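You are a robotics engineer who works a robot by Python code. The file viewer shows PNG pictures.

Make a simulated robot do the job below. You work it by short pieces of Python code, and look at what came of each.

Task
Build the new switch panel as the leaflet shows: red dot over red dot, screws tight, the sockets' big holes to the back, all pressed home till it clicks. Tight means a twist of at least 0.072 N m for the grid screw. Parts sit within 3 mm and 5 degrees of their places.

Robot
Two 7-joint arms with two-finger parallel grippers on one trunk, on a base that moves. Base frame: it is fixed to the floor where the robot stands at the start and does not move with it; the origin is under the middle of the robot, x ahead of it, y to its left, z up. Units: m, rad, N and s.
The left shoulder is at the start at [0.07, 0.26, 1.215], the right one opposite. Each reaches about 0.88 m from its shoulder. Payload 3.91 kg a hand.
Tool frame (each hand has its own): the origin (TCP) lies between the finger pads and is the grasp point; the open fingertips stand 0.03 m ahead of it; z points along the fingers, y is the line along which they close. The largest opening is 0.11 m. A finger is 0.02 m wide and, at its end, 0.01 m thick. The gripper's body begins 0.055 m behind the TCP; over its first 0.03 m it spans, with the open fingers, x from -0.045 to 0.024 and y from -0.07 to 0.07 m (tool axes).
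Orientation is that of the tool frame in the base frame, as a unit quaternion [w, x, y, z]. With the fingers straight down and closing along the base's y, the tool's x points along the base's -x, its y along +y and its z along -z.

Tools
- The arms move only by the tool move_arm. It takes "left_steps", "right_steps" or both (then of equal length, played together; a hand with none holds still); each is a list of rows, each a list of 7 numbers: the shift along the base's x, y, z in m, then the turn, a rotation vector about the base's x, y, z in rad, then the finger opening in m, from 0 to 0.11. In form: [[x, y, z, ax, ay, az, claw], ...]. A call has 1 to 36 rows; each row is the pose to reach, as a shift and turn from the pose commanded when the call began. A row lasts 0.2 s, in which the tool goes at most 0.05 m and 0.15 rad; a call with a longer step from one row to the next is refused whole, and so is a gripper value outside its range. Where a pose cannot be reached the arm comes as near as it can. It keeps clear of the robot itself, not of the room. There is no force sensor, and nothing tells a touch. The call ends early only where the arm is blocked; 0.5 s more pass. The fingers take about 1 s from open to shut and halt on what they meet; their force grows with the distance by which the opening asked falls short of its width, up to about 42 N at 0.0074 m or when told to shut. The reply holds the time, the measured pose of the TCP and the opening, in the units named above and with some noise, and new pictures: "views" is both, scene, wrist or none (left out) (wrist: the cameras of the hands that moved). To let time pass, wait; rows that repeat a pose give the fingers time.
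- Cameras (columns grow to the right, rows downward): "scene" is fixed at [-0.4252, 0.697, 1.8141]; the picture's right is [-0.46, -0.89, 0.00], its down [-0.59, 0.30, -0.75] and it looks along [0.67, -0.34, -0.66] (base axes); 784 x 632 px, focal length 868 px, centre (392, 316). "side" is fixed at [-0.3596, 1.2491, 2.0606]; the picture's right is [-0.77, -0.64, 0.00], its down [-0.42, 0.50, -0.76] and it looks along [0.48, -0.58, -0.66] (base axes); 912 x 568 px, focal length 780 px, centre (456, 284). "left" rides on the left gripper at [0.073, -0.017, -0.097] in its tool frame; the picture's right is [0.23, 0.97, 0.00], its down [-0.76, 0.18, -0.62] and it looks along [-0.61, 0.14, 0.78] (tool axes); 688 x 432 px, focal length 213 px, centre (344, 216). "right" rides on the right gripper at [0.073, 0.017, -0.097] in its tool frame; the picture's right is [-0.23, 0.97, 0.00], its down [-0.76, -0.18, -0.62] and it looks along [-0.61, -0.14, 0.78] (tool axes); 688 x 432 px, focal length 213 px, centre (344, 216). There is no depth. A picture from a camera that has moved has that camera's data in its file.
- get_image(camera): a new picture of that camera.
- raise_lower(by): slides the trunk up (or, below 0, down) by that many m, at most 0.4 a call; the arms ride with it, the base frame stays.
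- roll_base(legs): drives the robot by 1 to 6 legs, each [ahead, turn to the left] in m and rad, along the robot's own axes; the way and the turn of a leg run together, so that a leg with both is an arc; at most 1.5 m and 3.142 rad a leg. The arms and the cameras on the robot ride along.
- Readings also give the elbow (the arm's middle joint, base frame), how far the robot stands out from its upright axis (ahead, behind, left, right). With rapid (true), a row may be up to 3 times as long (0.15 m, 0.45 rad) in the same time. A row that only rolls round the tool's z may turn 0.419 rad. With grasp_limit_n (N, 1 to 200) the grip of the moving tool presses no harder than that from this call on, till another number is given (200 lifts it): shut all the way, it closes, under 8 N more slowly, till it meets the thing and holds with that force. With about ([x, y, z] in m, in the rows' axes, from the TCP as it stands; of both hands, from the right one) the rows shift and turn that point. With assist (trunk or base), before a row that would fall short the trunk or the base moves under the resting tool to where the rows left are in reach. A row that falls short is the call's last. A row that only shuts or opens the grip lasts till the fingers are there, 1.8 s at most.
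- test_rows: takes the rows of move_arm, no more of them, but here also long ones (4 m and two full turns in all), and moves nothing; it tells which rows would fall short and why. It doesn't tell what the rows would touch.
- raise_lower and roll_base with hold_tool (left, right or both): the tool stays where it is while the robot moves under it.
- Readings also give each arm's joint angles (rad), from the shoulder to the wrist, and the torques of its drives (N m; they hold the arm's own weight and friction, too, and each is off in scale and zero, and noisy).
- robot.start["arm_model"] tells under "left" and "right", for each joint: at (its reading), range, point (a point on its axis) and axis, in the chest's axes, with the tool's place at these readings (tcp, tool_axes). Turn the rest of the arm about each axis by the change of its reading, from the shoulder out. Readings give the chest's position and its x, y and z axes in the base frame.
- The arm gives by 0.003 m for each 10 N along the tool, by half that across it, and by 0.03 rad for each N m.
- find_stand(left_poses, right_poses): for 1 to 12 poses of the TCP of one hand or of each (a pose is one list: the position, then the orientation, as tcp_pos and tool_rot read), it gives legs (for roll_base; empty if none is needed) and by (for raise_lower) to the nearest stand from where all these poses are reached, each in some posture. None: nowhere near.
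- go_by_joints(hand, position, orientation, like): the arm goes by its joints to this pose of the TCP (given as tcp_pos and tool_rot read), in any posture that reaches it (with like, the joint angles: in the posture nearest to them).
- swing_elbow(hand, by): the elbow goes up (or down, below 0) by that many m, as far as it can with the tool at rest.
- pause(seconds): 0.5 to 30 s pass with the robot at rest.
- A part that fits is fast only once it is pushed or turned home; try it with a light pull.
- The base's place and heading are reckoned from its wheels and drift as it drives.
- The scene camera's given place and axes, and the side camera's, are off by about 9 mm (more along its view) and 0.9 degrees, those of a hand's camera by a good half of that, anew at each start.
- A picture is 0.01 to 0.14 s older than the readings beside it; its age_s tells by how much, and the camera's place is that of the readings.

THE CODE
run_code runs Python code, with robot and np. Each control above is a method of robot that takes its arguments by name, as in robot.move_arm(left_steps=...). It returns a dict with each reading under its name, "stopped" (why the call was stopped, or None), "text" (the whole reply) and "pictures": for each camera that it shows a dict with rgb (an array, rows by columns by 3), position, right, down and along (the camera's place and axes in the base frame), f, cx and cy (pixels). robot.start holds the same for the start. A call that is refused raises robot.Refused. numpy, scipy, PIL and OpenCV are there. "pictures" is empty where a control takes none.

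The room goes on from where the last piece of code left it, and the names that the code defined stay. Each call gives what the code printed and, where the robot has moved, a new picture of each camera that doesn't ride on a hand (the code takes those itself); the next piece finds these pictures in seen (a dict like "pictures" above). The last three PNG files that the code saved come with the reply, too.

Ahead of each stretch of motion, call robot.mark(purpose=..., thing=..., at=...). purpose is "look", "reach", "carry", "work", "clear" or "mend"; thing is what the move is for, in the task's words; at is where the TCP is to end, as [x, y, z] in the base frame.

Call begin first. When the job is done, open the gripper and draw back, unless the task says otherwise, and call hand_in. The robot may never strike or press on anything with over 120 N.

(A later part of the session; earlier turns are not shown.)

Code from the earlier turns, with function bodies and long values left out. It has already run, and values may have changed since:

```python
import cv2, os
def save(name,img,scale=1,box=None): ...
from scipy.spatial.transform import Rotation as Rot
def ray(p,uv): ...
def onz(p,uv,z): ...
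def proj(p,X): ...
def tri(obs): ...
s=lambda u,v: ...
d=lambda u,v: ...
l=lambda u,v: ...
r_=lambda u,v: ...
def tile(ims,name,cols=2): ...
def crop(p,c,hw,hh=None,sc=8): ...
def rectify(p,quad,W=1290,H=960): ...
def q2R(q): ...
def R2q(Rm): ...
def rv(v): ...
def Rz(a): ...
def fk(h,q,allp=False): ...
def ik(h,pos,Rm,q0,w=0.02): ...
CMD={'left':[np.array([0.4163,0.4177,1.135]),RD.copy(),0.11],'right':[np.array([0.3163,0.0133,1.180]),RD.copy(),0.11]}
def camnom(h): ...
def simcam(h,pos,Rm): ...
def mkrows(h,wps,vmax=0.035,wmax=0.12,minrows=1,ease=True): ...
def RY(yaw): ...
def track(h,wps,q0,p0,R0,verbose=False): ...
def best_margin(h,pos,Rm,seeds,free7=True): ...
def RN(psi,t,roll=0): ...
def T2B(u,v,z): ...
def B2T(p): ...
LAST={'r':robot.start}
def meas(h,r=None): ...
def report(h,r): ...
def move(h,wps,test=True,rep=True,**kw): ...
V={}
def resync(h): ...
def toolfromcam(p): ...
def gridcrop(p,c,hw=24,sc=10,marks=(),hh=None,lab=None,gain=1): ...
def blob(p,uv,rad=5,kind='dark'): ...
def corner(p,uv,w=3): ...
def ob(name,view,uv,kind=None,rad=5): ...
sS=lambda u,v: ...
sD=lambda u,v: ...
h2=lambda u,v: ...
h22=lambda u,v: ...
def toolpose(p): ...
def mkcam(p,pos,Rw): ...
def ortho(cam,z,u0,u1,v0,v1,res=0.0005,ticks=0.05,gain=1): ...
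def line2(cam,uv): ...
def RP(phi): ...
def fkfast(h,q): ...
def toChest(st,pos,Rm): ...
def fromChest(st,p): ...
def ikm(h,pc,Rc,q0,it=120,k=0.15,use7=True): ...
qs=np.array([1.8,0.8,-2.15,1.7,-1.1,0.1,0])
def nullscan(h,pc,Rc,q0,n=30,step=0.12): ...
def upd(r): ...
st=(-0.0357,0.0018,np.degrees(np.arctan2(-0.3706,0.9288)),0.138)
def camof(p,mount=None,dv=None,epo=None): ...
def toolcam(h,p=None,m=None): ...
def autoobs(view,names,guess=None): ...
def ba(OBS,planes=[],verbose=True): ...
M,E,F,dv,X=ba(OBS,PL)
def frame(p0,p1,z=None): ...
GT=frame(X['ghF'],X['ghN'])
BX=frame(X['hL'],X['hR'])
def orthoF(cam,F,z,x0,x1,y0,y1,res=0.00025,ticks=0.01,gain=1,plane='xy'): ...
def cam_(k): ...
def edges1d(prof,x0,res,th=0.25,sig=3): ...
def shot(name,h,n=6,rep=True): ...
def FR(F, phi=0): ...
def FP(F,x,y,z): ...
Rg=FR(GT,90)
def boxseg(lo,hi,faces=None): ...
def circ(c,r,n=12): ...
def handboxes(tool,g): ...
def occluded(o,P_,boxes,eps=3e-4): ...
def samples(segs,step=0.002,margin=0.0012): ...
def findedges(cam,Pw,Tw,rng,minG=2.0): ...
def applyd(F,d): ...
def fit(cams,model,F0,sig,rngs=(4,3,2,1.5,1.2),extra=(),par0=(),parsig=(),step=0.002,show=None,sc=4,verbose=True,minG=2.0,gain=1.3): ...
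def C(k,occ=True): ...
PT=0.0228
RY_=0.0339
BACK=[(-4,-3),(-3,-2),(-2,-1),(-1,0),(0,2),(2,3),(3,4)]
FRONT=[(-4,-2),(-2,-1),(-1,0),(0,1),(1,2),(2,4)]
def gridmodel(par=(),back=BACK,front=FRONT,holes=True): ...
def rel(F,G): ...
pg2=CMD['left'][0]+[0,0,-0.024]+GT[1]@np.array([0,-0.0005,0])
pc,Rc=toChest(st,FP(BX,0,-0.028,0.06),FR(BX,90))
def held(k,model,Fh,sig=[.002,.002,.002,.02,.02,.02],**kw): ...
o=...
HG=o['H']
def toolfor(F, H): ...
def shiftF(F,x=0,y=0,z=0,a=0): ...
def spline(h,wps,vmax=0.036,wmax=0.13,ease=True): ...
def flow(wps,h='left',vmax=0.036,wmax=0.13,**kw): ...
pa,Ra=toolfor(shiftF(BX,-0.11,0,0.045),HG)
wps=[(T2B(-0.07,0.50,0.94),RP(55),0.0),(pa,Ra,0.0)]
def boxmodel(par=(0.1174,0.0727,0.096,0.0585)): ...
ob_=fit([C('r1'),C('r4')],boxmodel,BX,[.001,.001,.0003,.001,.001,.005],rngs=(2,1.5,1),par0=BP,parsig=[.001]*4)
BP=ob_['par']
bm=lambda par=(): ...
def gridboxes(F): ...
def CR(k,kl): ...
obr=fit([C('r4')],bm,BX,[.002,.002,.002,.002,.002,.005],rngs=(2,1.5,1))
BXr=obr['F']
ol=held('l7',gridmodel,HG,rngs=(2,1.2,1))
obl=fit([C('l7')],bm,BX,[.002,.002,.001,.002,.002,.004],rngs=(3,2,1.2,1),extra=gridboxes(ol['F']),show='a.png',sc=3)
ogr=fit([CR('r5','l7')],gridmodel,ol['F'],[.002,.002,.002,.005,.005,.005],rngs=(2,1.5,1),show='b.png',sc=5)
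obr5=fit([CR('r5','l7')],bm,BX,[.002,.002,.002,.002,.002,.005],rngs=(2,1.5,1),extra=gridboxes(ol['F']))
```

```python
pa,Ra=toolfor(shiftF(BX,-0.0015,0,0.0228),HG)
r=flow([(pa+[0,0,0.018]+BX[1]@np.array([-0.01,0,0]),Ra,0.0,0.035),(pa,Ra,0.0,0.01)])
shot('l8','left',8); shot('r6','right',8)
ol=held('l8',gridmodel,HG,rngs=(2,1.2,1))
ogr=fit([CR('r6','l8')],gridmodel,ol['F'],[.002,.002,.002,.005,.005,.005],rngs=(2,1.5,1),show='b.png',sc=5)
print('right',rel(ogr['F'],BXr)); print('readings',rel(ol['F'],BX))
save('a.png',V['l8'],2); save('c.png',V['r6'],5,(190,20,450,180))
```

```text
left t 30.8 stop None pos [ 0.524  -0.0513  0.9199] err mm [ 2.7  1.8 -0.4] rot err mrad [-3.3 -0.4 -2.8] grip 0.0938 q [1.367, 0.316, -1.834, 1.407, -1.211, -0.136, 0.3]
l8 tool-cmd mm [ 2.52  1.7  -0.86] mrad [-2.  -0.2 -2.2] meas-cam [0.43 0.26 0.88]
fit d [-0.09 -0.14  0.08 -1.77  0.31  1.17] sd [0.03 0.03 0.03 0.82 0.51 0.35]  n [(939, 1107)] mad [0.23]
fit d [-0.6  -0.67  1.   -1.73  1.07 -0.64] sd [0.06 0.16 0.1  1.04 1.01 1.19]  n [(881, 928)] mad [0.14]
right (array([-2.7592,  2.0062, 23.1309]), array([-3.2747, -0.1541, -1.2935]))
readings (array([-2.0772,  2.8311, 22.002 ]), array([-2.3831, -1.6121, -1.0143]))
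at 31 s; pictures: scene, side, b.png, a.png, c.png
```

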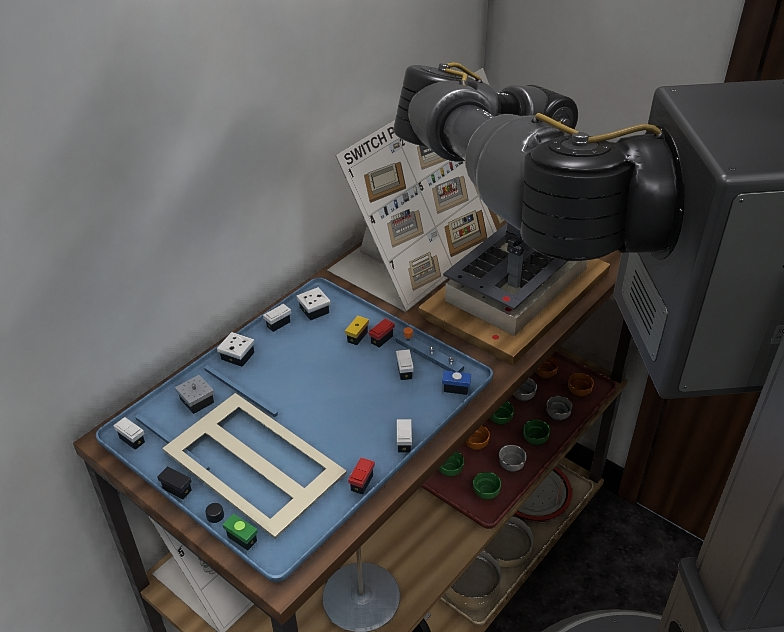

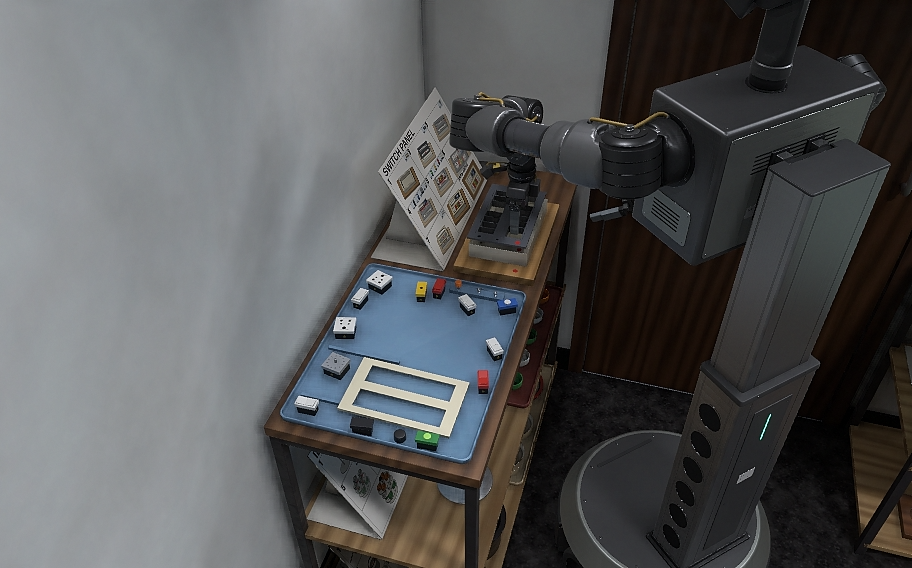

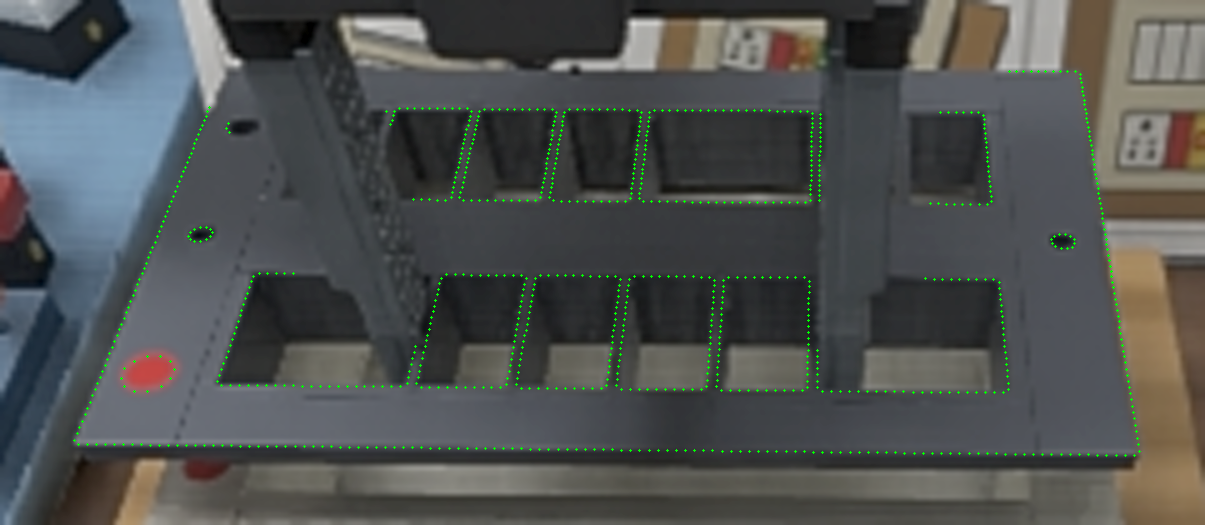

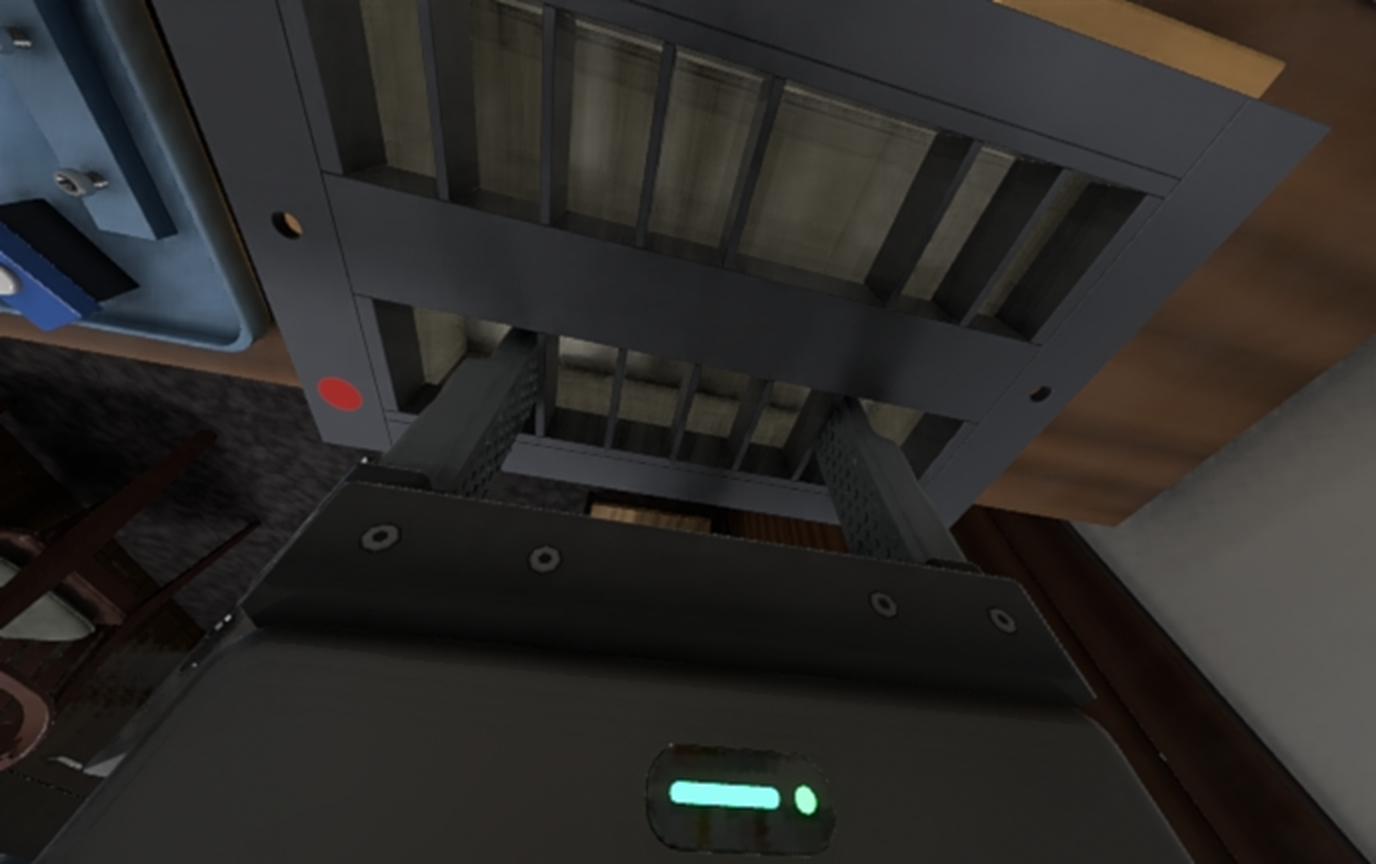

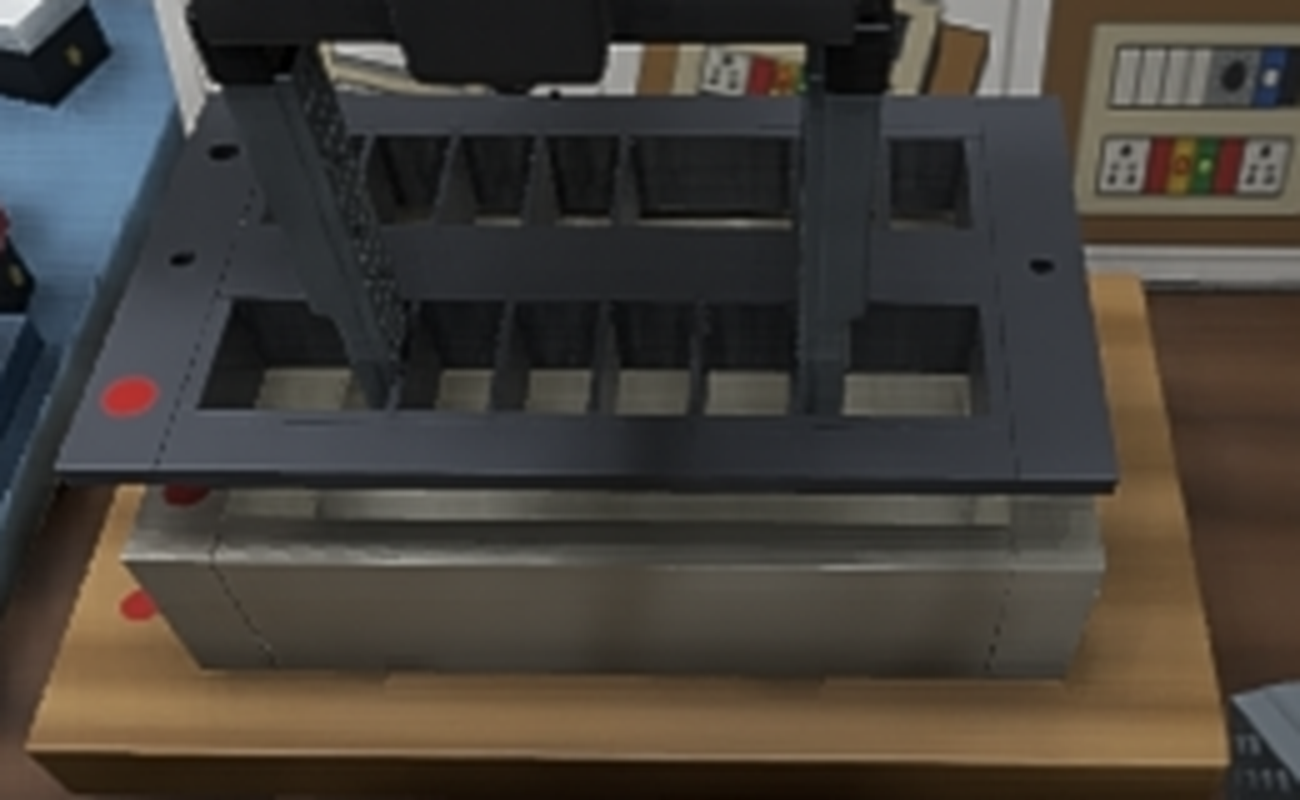

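```python
def nudge(F,d,dr=(0,0,0),g=None,v=0.01,**kw):
    p,Rm,g0=CMD['left']; return move('left',[(p+F[1]@(np.array(d)*1e-3),rv(F[1]@(np.array(dr)*1e-3))@Rm,g0 if g is None else g,v)],**kw)
r=nudge(BX,(2.5,-2.4,-2.8),(2.5,0,1))
shot('l9','left',4); shot('r7','right',8)
def gridcheck(kl,kr):
    ol=held(kl,gridmodel,HG,rngs=(2,1.2,1),verbose=False)
    ogr=fit([CR(kr,kl)],gridmodel,ol['F'],[.002,.002,.002,.005,.005,.005],rngs=(2,1.5,1),verbose=False)
    print('in hand',rel(ol['H'],HG));print('right',rel(ogr['F'],BXr)); print('readings',rel(ol['F'],BX)); print('torques',V[kl]['tq'])
gridcheck('l9','r7')
```

```text
left t 31.4 stop None pos [ 0.5211 -0.0547  0.9177] err mm [1.1 1.7 0.2] rot err mrad [-4.2  1.9 -3.8] grip 0.0938 q [1.361, 0.305, -1.834, 1.398, -1.211, -0.138, 0.302]
l9 tool-cmd mm [1.35 1.17 0.45] mrad [-1.4  2.1 -3.4] meas-cam [-0.57  1.   -0.55]
in hand (array([-0.0934, -0.1464,  0.0719]), array([-1.7506,  0.1385,  1.2586]))
right (array([ 1.0752, -3.7309, 21.6378]), array([-1.403 , -0.7674, -0.4643]))
readings (array([ 0.4306, -0.8485, 20.5276]), array([-1.7159, -0.354 , -1.1671]))
torques [20.93 -1.56  5.33  1.96  0.05 -0.2  -0.3 ]
at 31 s; pictures: scene, side
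```

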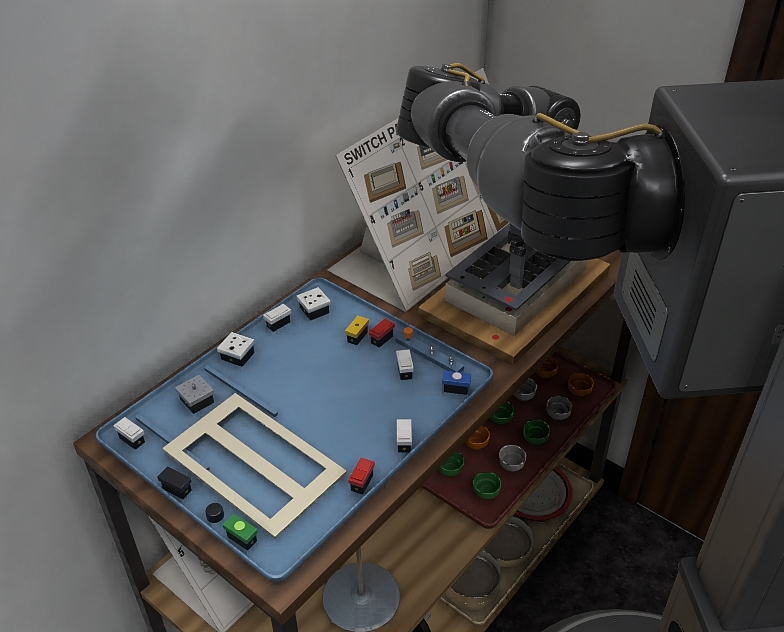

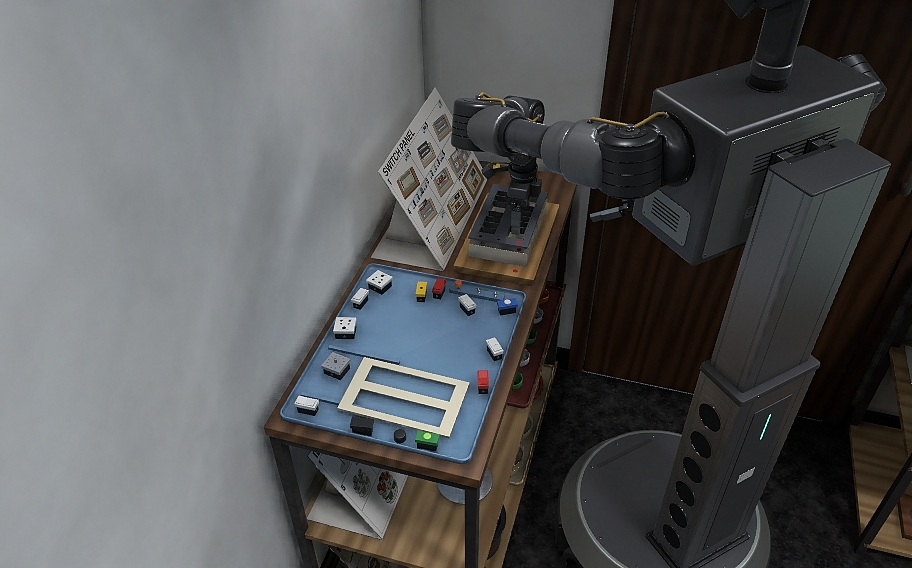

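```python
def regshift(a,b,box):
    x0,y0,x1,y1=box
    A=cv2.cvtColor(a['rgb'],cv2.COLOR_RGB2GRAY).astype(np.float32)[y0:y1,x0:x1];B=cv2.cvtColor(b['rgb'],cv2.COLOR_RGB2GRAY).astype(np.float32)[y0:y1,x0:x1]
    Wm=np.eye(2,3,dtype=np.float32); cc,Wm=cv2.findTransformECC(A,B,Wm,cv2.MOTION_TRANSLATION,(3,60,1e-5),None,3); return np.round(Wm[:,2],2),round(cc,3)
for k in['r4','r5','r6','r7']:
    c=cam_(k); print(k,B2T(c['position'])*1e3,c['along']*1e3,[regshift(V['r4'],V[k],bx) for bx in[(440,10,520,95),(100,120,180,180),(200,165,420,195)]])
```

```text
r4 [ 297.2635  220.1296 1075.1695] [ 366.3385  164.6985 -915.7895] [(array([0., 0.], dtype=float32), 1.0), (array([0., 0.], dtype=float32), 1.0), (array([ 0., -0.], dtype=float32), 1.0)]
r5 [ 299.8148  219.9174 1074.4671] [ 364.9505  167.7148 -915.7963] [(array([-0.67, -0.87], dtype=float32), 0.998), (array([-1.15, -0.25], dtype=float32), 0.822), (array([-2.42, -0.55], dtype=float32), 0.988)]
r6 [ 298.1697  219.3616 1075.0071] [ 366.1556  166.1204 -915.6058] [(array([-0.18, -0.27], dtype=float32), 0.992), (array([-0.26, -0.02], dtype=float32), 0.831), (array([-0.19, -0.11], dtype=float32), 0.995)]
r7 [ 298.9891  220.3688 1074.9815] [ 368.0692  165.1281 -915.0179] [(array([-0.45, -0.41], dtype=float32), 0.974), (array([-0.59, -0.15], dtype=float32), 0.837), (array([-0.75, -0.24], dtype=float32), 0.981)]
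at 31 s; pictures: none, as the robot has not moved
```

```python
def basemodel(par=()):
    x0,x1,y0,y1,zb,zt=par if len(par) else BRD
    a,b,c,d=BP
    segs=boxmodel(BP)[0]+boxseg((-a,-b,zb),(a,b,0),'vert')+boxseg((-a,-b,zb),(a,b,0),'bot')+boxseg((x0,y0,zt),(x1,y1,zb))+circ((-.1403,-.0499,zb),.006)
    return segs,[((-a,-b,zb),(a,b,0)),((x0,y0,zt),(x1,y1,zb))]
print(BX[1].T@(X['wdot']-BX[0]),[BX[1].T@(onz(cam_('r1'),h2(*uv),0.842)-BX[0]) for uv in[(375,18),(972,20),(408,391)]])
BRD=(-0.1575,0.1575,-0.102,0.102,-0.04,-0.06)
o=fit([C('r1'),C('r4'),C('r3'),C('scene2'),C('side2')][:3],basemodel,BX,[.0002,.0002,.0002,.0005,.0005,.001],rngs=(4,3,2,1.5,1),par0=BRD,parsig=[.004]*6,show='a.png',sc=3); BRD=o['par']
def gridcheck(kl,kr,show=None):
    ol=held(kl,gridmodel,HG,rngs=(2,1.2,1),verbose=False); c=CR(kr,kl)
    ogr=fit([c],gridmodel,ol['F'],[.002,.002,.002,.005,.005,.005],rngs=(3,2,1.5,1),verbose=False)
    ob_=fit([c],basemodel,BX,[.002,.002,.002,.002,.002,.003],rngs=(3,2,1.5,1),extra=gridboxes(ogr['F']),show=show)
    obl=fit([C(kl)],basemodel,BX,[.002,.002,.001,.002,.002,.002],rngs=(3,2,1.2,1),extra=gridboxes(ol['F']))
    print('in hand',rel(ol['H'],HG));print('right',rel(ogr['F'],ob_['F'])); print('left',rel(ol['F'],obl['F'])); print('readings',rel(ol['F'],BX)); print('torques',V[kl]['tq'])
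gridcheck('l7','r5');gridcheck('l8','r6');gridcheck('l9','r7','b.png')
```

```text
[-0.14   -0.0499 -0.0397] [array([-0.1589,  0.099 , -0.04  ]), array([ 0.1585,  0.0992, -0.04  ]), array([-0.1595, -0.0992, -0.04  ])]
fit d [ 0.08  0.06 -0.08 -0.08  0.18  0.34] sd [0.03 0.03 0.04 0.35 0.35 0.28] par [-159.33  159.25  -99.46  102.27  -40.43  -61.15] n [(1306, 1311), (1362, 1414), (948, 953)] mad [0.11, 0.13, 0.12]
fit d [ 0.27  0.29 -0.05  0.07  1.43  0.33] sd [0.08 0.1  0.09 0.96 0.85 0.83]  n [(1152, 1180)] mad [0.17]
fit d [-0.43 -1.78  0.34  0.36 -2.44 -0.3 ] sd [0.06 0.09 0.1  1.19 0.92 0.81]  n [(415, 612)] mad [0.14]
in hand (array([-0.0065, -0.063 ,  0.0878]), array([-2.3733,  1.5263,  0.3412]))
right (array([-107.2968,   -0.6576,   44.2268]), array([-2.4623, -1.4009, -0.9959]))
left (array([-108.1146,    1.0395,   44.284 ]), array([1.7499, 2.4708, 0.2737]))
readings (array([-108.6545,   -0.7226,   44.3649]), array([ 2.1101,  0.0353, -0.0216]))
torques [19.    0.18  5.96  2.28  0.06 -0.15 -0.38]
fit d [ 0.19 -0.57  0.15  1.86  0.88  0.94] sd [0.13 0.11 0.11 1.07 1.04 0.96]  n [(917, 937)] mad [0.17]
fit d [-0.13 -0.   -0.03 -0.02  0.03  0.02] sd [1.01 2.   0.9  1.99 1.97 1.99]  n [(4, 171)] mad [0.05]
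in hand (array([-0.0852, -0.1389,  0.0781]), array([-1.7671,  0.3074,  1.1748]))
right (array([-2.8914,  2.7781, 22.8405]), array([-5.9707, -1.4328, -2.6093]))
left (array([-1.9497,  2.8307, 22.035 ]), array([-2.3632, -1.6382, -1.0336]))
readings (array([-2.0772,  2.8311, 22.002 ]), array([-2.3831, -1.6121, -1.0143]))
torques [21.78 -1.08  6.    1.63  0.13 -0.26 -0.36]
fit d [ 1.13  1.07  0.33  0.01 -0.13  0.05] sd [0.15 0.11 0.14 1.56 1.17 1.01]  n [(853, 876)] mad [0.21]
fit d [-0.24 -0.   -0.06 -0.03  0.05  0.03] sd [1.   2.   0.9  1.99 1.97 1.99]  n [(5, 175)] mad [0.02]
in hand (array([-0.0934, -0.1464,  0.0719]), array([-1.7506,  0.1385,  1.2586]))
right (array([ 0.0194, -0.0624, 21.1775]), array([-2.6296, -1.3713, -1.103 ]))
left (array([ 0.6727, -0.849 , 20.5897]), array([-1.6896, -0.4033, -1.1929]))
readings (array([ 0.4306, -0.8485, 20.5276]), array([-1.7159, -0.354 , -1.1671]))
torques [20.93 -1.56  5.33  1.96  0.05 -0.2  -0.3 ]
at 31 s; pictures: a.png, b.png
```

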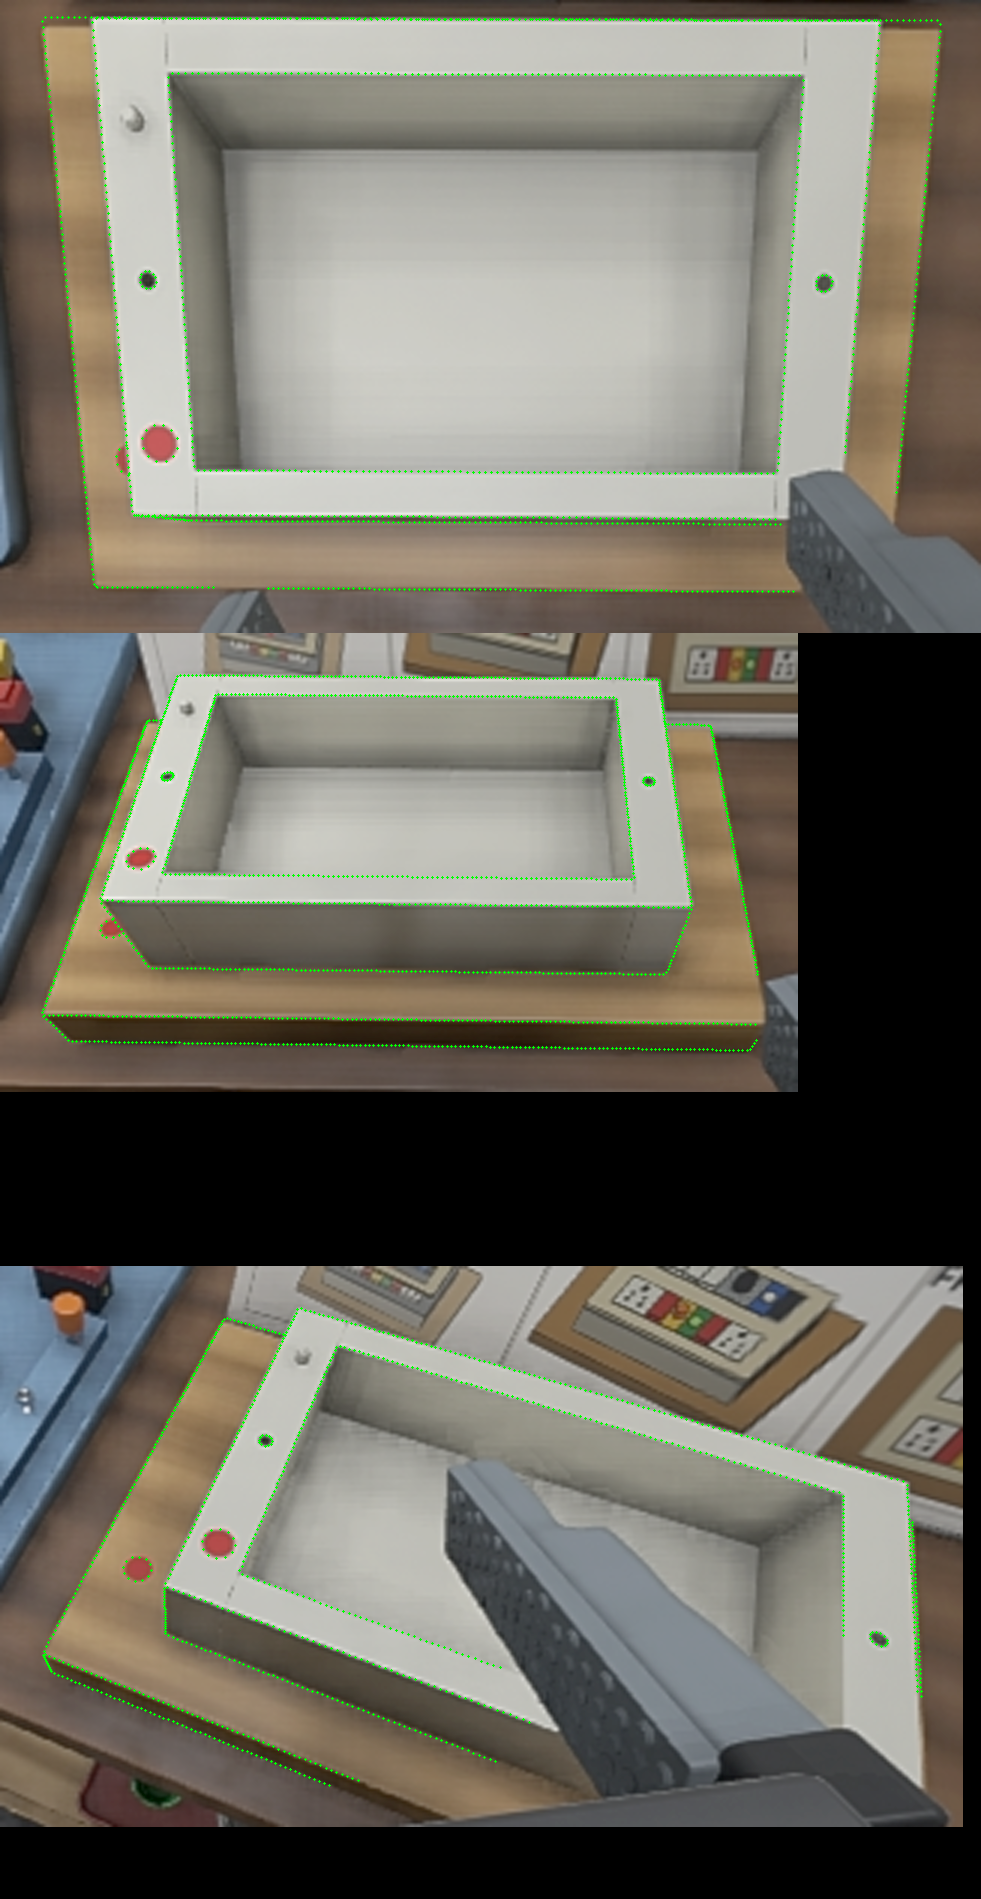

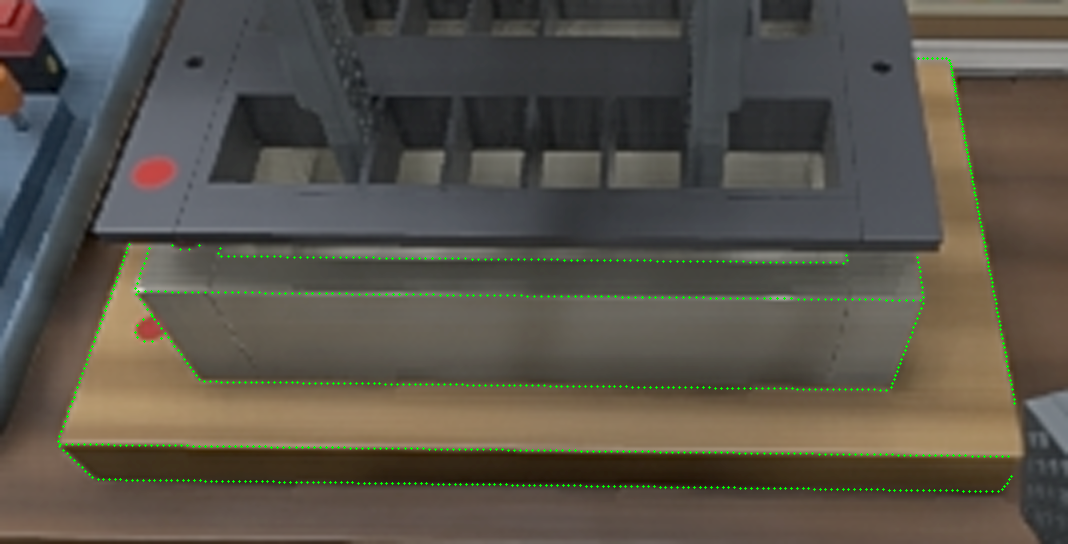

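```python
BRD[3]=0.0995
r=nudge(BX,(0,0,-9),v=0.003)
shot('l10','left',4); shot('r8','right',6); gridcheck('l10','r8')
```

```text
left t 32.4 stop None pos [ 0.52  -0.056  0.909] err mm [-0.   0.4  0.5] rot err mrad [-4.2  1.9 -3.8] grip 0.0938 q [1.346, 0.298, -1.84, 1.381, -1.197, -0.145, 0.291]
l10 tool-cmd mm [-0.1  -0.15  0.91] mrad [-1.2  2.6 -2.4] meas-cam [ 0.13  1.04 -0.87]
fit d [ 1.05  1.13  0.42  0.29 -0.54  0.28] sd [0.17 0.12 0.14 1.53 1.29 1.09]  n [(715, 755)] mad [0.23]
fit d [ 0.53 -0.    0.14  0.04 -0.11 -0.04] sd [1.03 2.   0.89 1.99 1.97 1.99]  n [(8, 293)] mad [0.03]
in hand (array([-0.0568, -0.1243,  0.0794]), array([-1.6004,  0.6812,  0.9644]))
right (array([ 0.0551, -1.5058, 12.0704]), array([-4.0563, -1.4779, -2.085 ]))
left (array([ 0.5534, -2.6806, 11.8418]), array([-1.949 ,  0.7203, -0.3553]))
readings (array([ 1.0812, -2.6812, 11.9843]), array([-1.9096,  0.6082, -0.392 ]))
torques [21.02 -2.06  5.28  1.7   0.07 -0.24 -0.35]
at 32 s; pictures: scene, side
```

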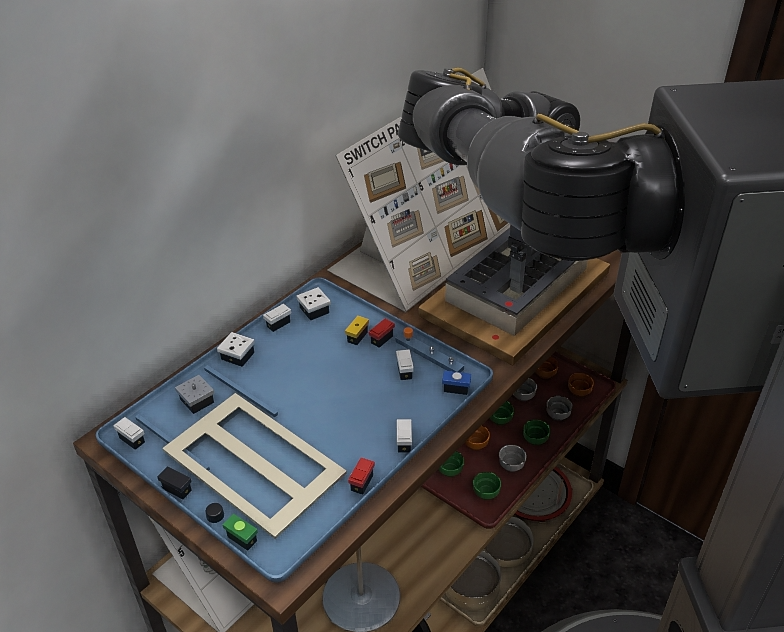

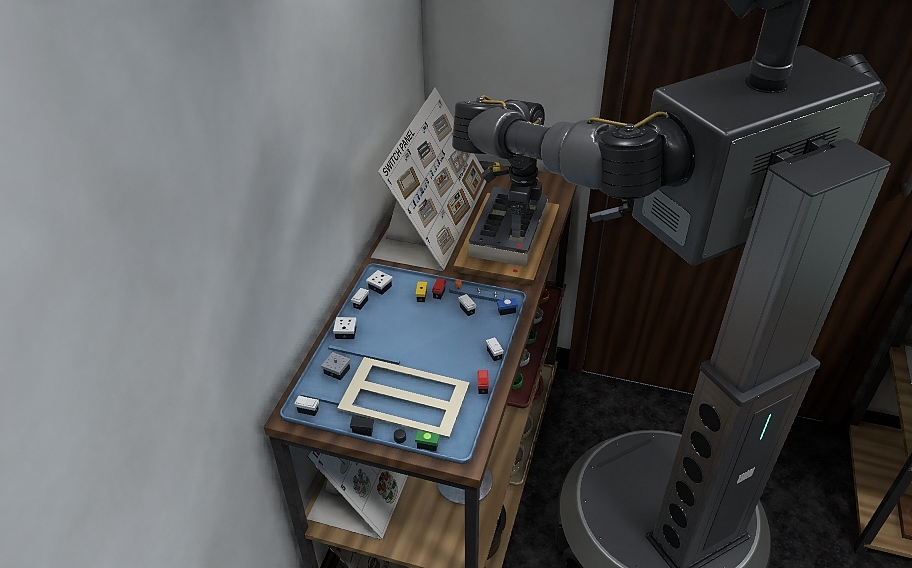

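```python
p,Rm,g=CMD['left']; Rm=rv(BX[1]@np.array([0.002,0.0005,0.0015]))@Rm; p=p+BX[1]@np.array([0,0.0015,0])
r=move('left',[(p+[0,0,-0.002],Rm,0.0,0.003),(p+[0,0,-0.011],Rm,0.0,0.003)])
shot('l11','left',4); shot('r9','right',6); gridcheck('l11','r9')
save('c.png',V['r9'],5,(190,20,450,180))
```

```text
left t 33.5 stop None pos [ 0.5212 -0.0553  0.9011] err mm [-0.2  0.5  3.6] rot err mrad [-0.7  0.4 -1.4] grip 0.0938 q [1.333, 0.291, -1.845, 1.353, -1.187, -0.145, 0.274]
l11 tool-cmd mm [ 0.27 -0.    4.14] mrad [-0.6  1.6 -0.4] meas-cam [-0.97  0.97 -1.13]
fit d [ 0.49 -0.66 -0.56 -0.25  1.55 -0.01] sd [0.16 0.11 0.11 1.19 1.1  0.91]  n [(789, 815)] mad [0.19]
fit d [ 0.41 -1.31 -1.34  0.15  0.12  0.42] sd [0.42 0.23 0.16 1.61 1.95 1.49]  n [(88, 247)] mad [0.06]
in hand (array([-0.0953, -0.1242,  0.1558]), array([-0.1181,  0.5398,  1.016 ]))
right (array([ 0.4514, -0.3871,  5.7329]), array([ 1.8606, -0.7855, -1.2105]))
left (array([0.5334, 0.5726, 5.7155]), array([2.5221, 1.0044, 2.6485]))
readings (array([ 0.9438, -0.7337,  4.3783]), array([2.6743, 1.1234, 3.0661]))
torques [18.63 -0.97  2.54 -0.48 -0.85 -0.49 -0.24]
at 34 s; pictures: scene, side, c.png
```

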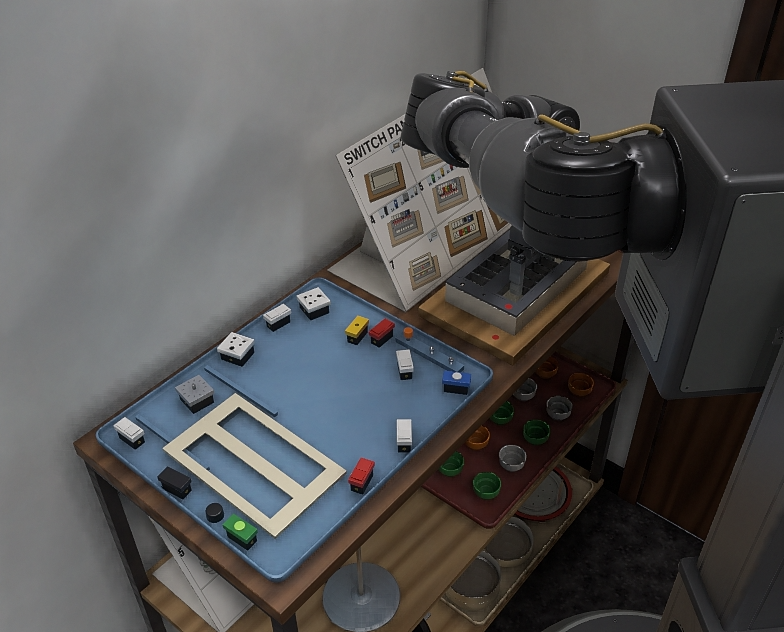

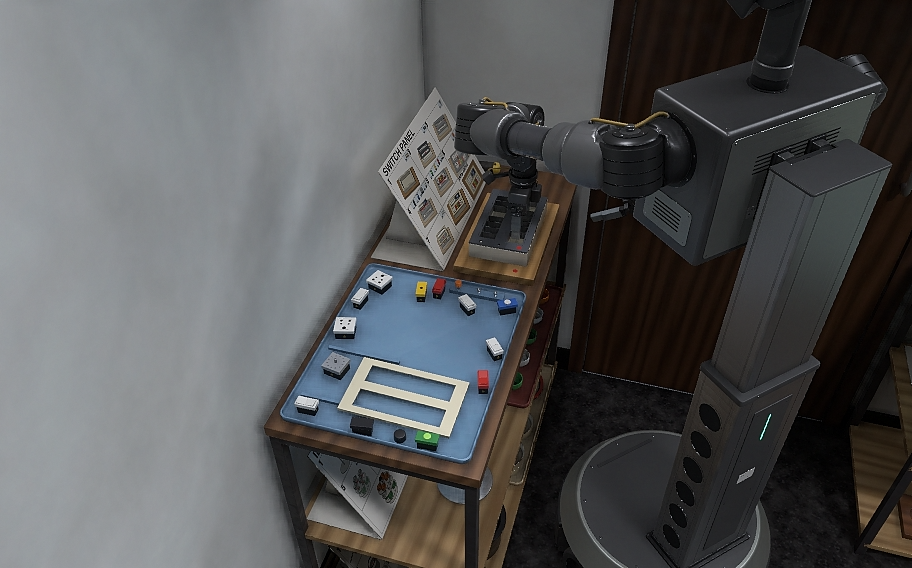

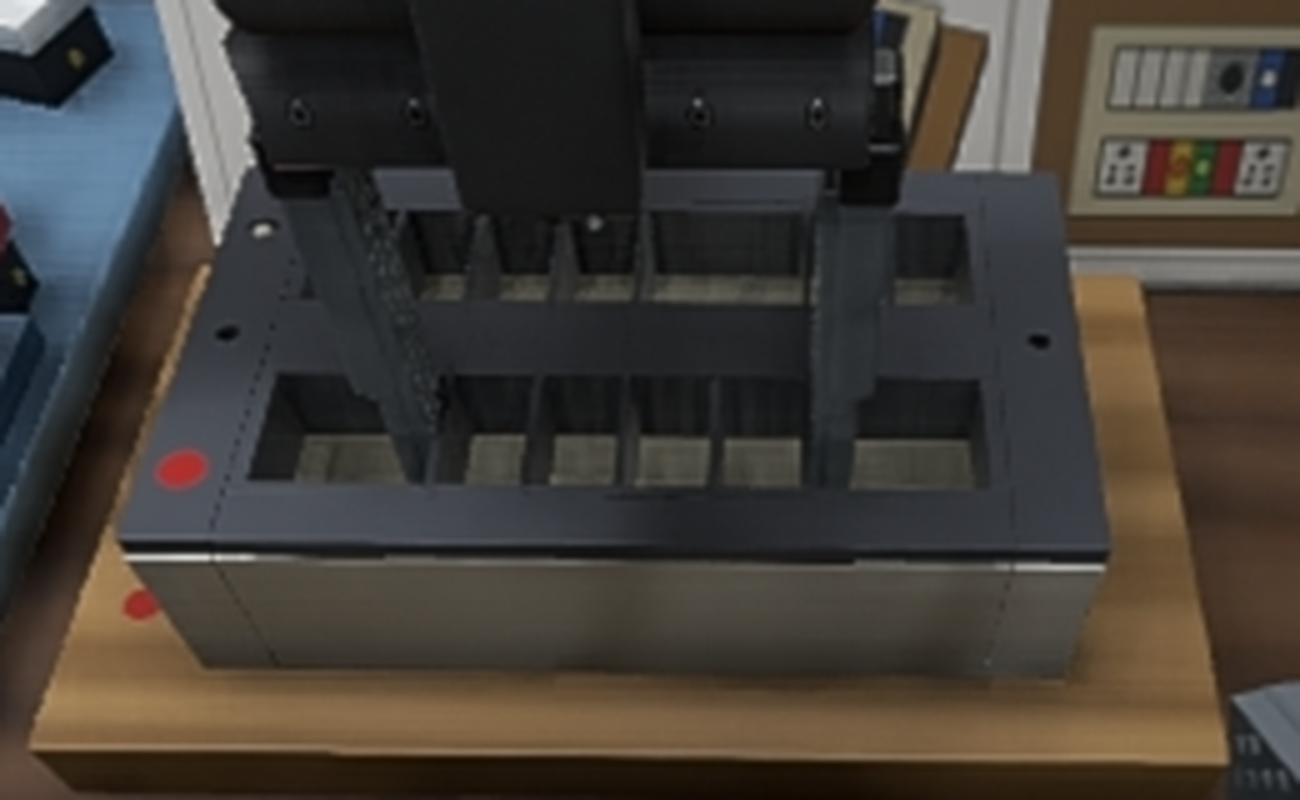

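```python
ol=held('l7',gridmodel,HG,rngs=(2,1.2,1),verbose=False); c=CR('r5','l7')
og=fit([c],gridmodel,ol['F'],[.002,.002,.002,.005,.005,.005],rngs=(3,2,1.5,1),verbose=False)
pr=orthoF(c,og['F'],-0.0725,0.097,0.115,-0.012,0.006,0.0001,ticks=0,plane='xz').mean(2).mean(1)[::-1]
print('flange',edges1d(pr,-0.012,1e-4,0.4))
def force(r=None,ref=None):
    r=r or LAST['r']; q=np.array(r['left_joint angles']); T,Rt,J,Pp=fkfast('left',q)
    dt=np.array(r['left_joint torques'])-ref; w=np.array([1,1,1,1.5,5,5,0])
    Fw=np.linalg.lstsq((J[:3].T)*w[:,None],-dt*w,rcond=None)[0]; return np.round(Rz(st[2])@Fw,1)
ref=V['l10']['tq']; print(force(ref=ref))
robot.mark(purpose='work',thing='grid',at=list(FP(BX,0,-0.028,0.0195)))
r=nudge(BX,(-0.3,0,-5),v=0.002); print(force(ref=ref))
shot('l12','left',4); shot('r10','right',6); gridcheck('l12','r10')
save('c.png',V['r10'],5,(190,20,450,180))
```

```text
flange [(-5.9, np.float64(0.95)), (-4.3, np.float64(-6.21)), (-0.0, np.float64(5.85)), (1.4, np.float64(-2.07))]
[-1.5 -3.5  5.7]
left t 34.4 stop None pos [ 0.5212 -0.0552  0.9009] err mm [-0.1  0.3  8.4] rot err mrad [-0.7  0.4 -1.4] grip 0.0938 q [1.333, 0.29, -1.845, 1.347, -1.185, -0.145, 0.271]
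[-3.4 -0.3 19. ]
l12 tool-cmd mm [ 0.38 -0.15  8.98] mrad [-1.2  0.6 -0.6] meas-cam [-0.96  0.92 -1.2 ]
fit d [-0.37 -0.11  0.18 -0.29  0.21  2.27] sd [0.17 0.11 0.11 1.19 1.16 0.95]  n [(785, 813)] mad [0.21]
fit d [ 0.46 -1.26 -1.34  0.13  0.09  0.43] sd [0.42 0.25 0.17 1.68 1.95 1.56]  n [(79, 230)] mad [0.07]
in hand (array([-0.0809, -0.1274,  0.3001]), array([-0.6516,  1.7416,  0.9553]))
right (array([ 0.5728, -0.5366,  5.7216]), array([ 2.877 ,  1.05  , -0.5795]))
left (array([0.3994, 0.5741, 5.7181]), array([2.6991, 1.2392, 2.4414]))
readings (array([ 0.8627, -0.6825,  4.3757]), array([2.8242, 1.3306, 2.8757]))
torques [13.43 -0.39  1.21 -0.81  0.1  -0.78 -0.35]
at 34 s; pictures: scene, side, c.png
```

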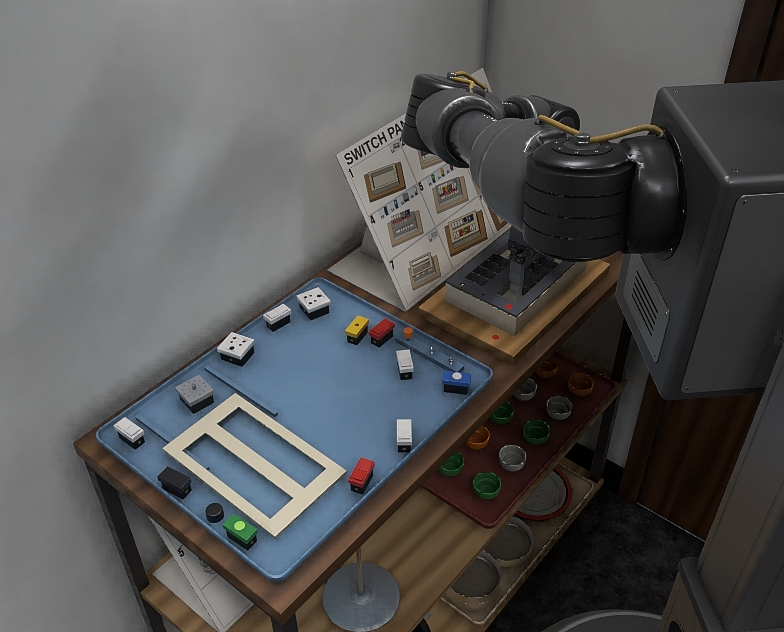

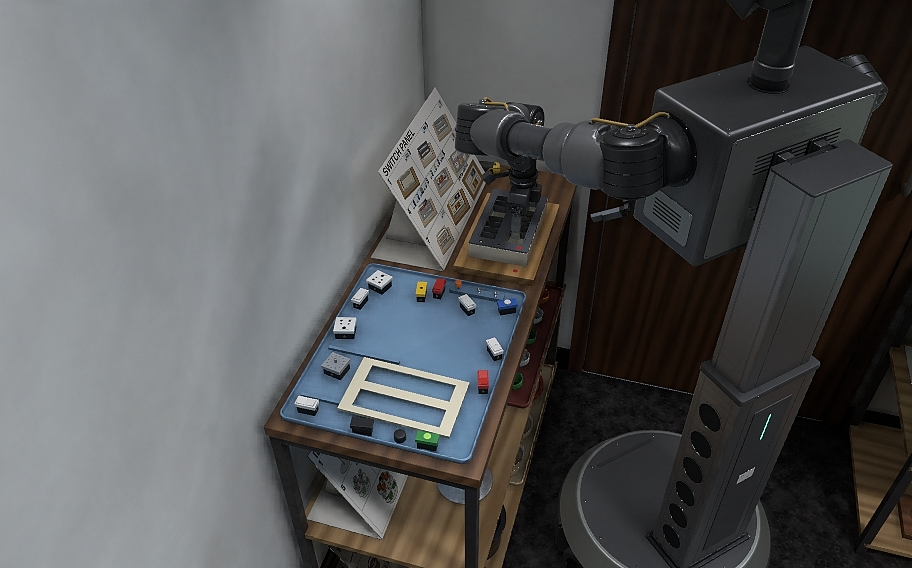

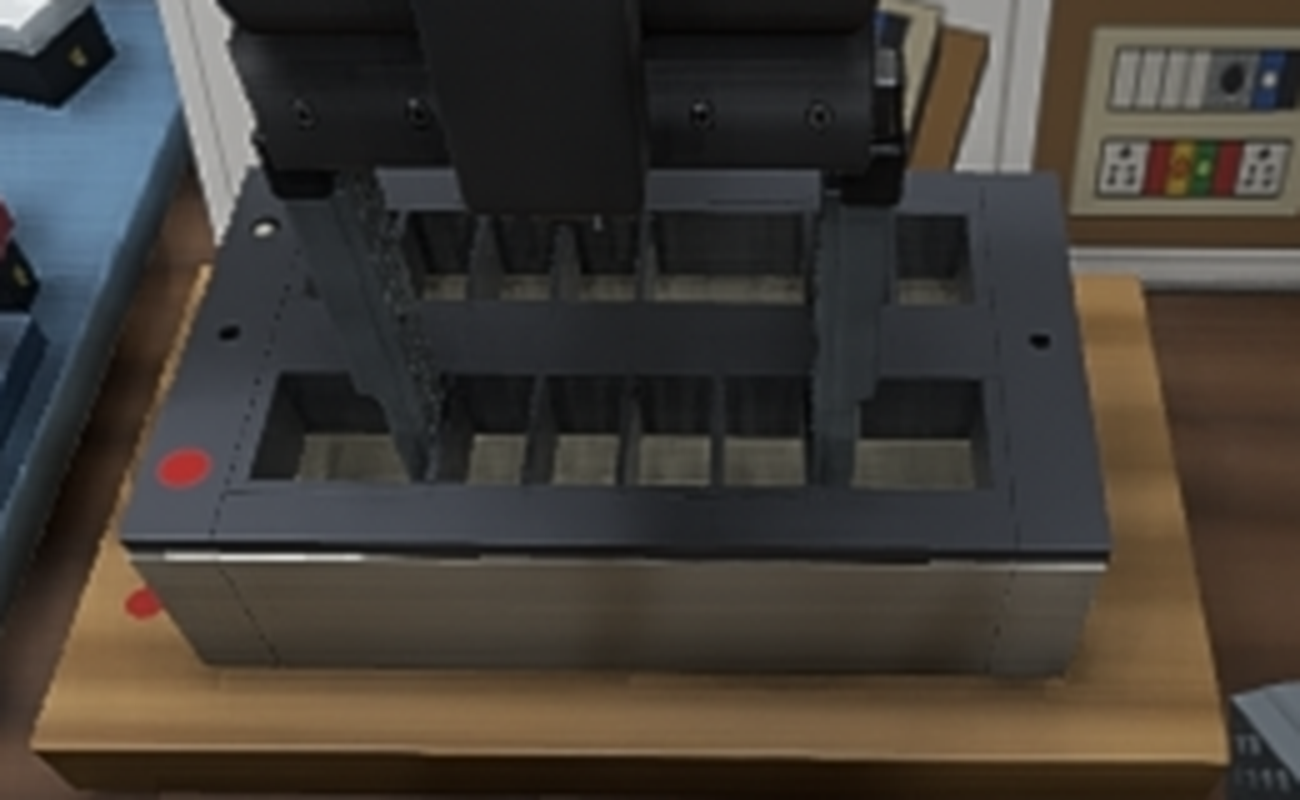

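```python
shot('r11','right',24); shot('scene3','scene',16); shot('side3','side',16)
c=CR('r11','l12'); ol=held('l12',gridmodel,HG,rngs=(2,1.2,1),verbose=False)
ob_=fit([c],basemodel,BX,[.002,.002,.002,.002,.002,.003],rngs=(3,2,1.5,1),extra=gridboxes(ol['F']))
im=orthoF(c,ob_['F'],-0.073,-0.125,0.125,-0.012,0.012,0.0002,ticks=0.005,plane='xz')
for a,b in[(-0.115,-0.098),(-0.09,-0.05),(0,0.04),(0.098,0.115)]:
    pr=orthoF(c,ob_['F'],-0.073,a,b,-0.008,0.012,0.0001,ticks=0,plane='xz').mean(2).mean(1)[::-1]; print(a,edges1d(pr,-0.008,1e-4,0.4))
im2=orthoF(cam_('scene3'),BX,-0.1178,-0.08,0.08,-0.012,0.012,0.0002,ticks=0.005,plane='yz')
im3=orthoF(cam_('side3'),BX,-0.1178,-0.08,0.08,-0.012,0.012,0.0002,ticks=0.005,plane='yz')
tile([im,im2,im3],'a.png',1)
tile([gridcrop(V['scene3'],(490,295),50,12,hh=40),gridcrop(V['side3'],(498,243),50,12,hh=25)],'b.png',1)
```

```text
fit d [-0.28 -0.11  0.15  0.25  0.84  1.98] sd [0.17 0.11 0.11 1.17 1.13 0.96]  n [(670, 697)] mad [0.16]
-0.115 [(-0.9, np.float64(6.0)), (1.4, np.float64(-6.3)), (5.5, np.float64(4.78)), (7.3, np.float64(-1.51))]
-0.09 [(-3.6, np.float64(-0.43)), (-0.3, np.float64(7.11)), (1.7, np.float64(-8.95)), (5.6, np.float64(3.54)), (7.8, np.float64(-0.98))]
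0 [(1.3, np.float64(-2.71)), (5.6, np.float64(0.94))]
0.098 [(-0.9, np.float64(4.39)), (1.4, np.float64(-5.31)), (5.5, np.float64(2.75)), (7.4, np.float64(-0.85))]
at 34 s; pictures: a.png, b.png
```

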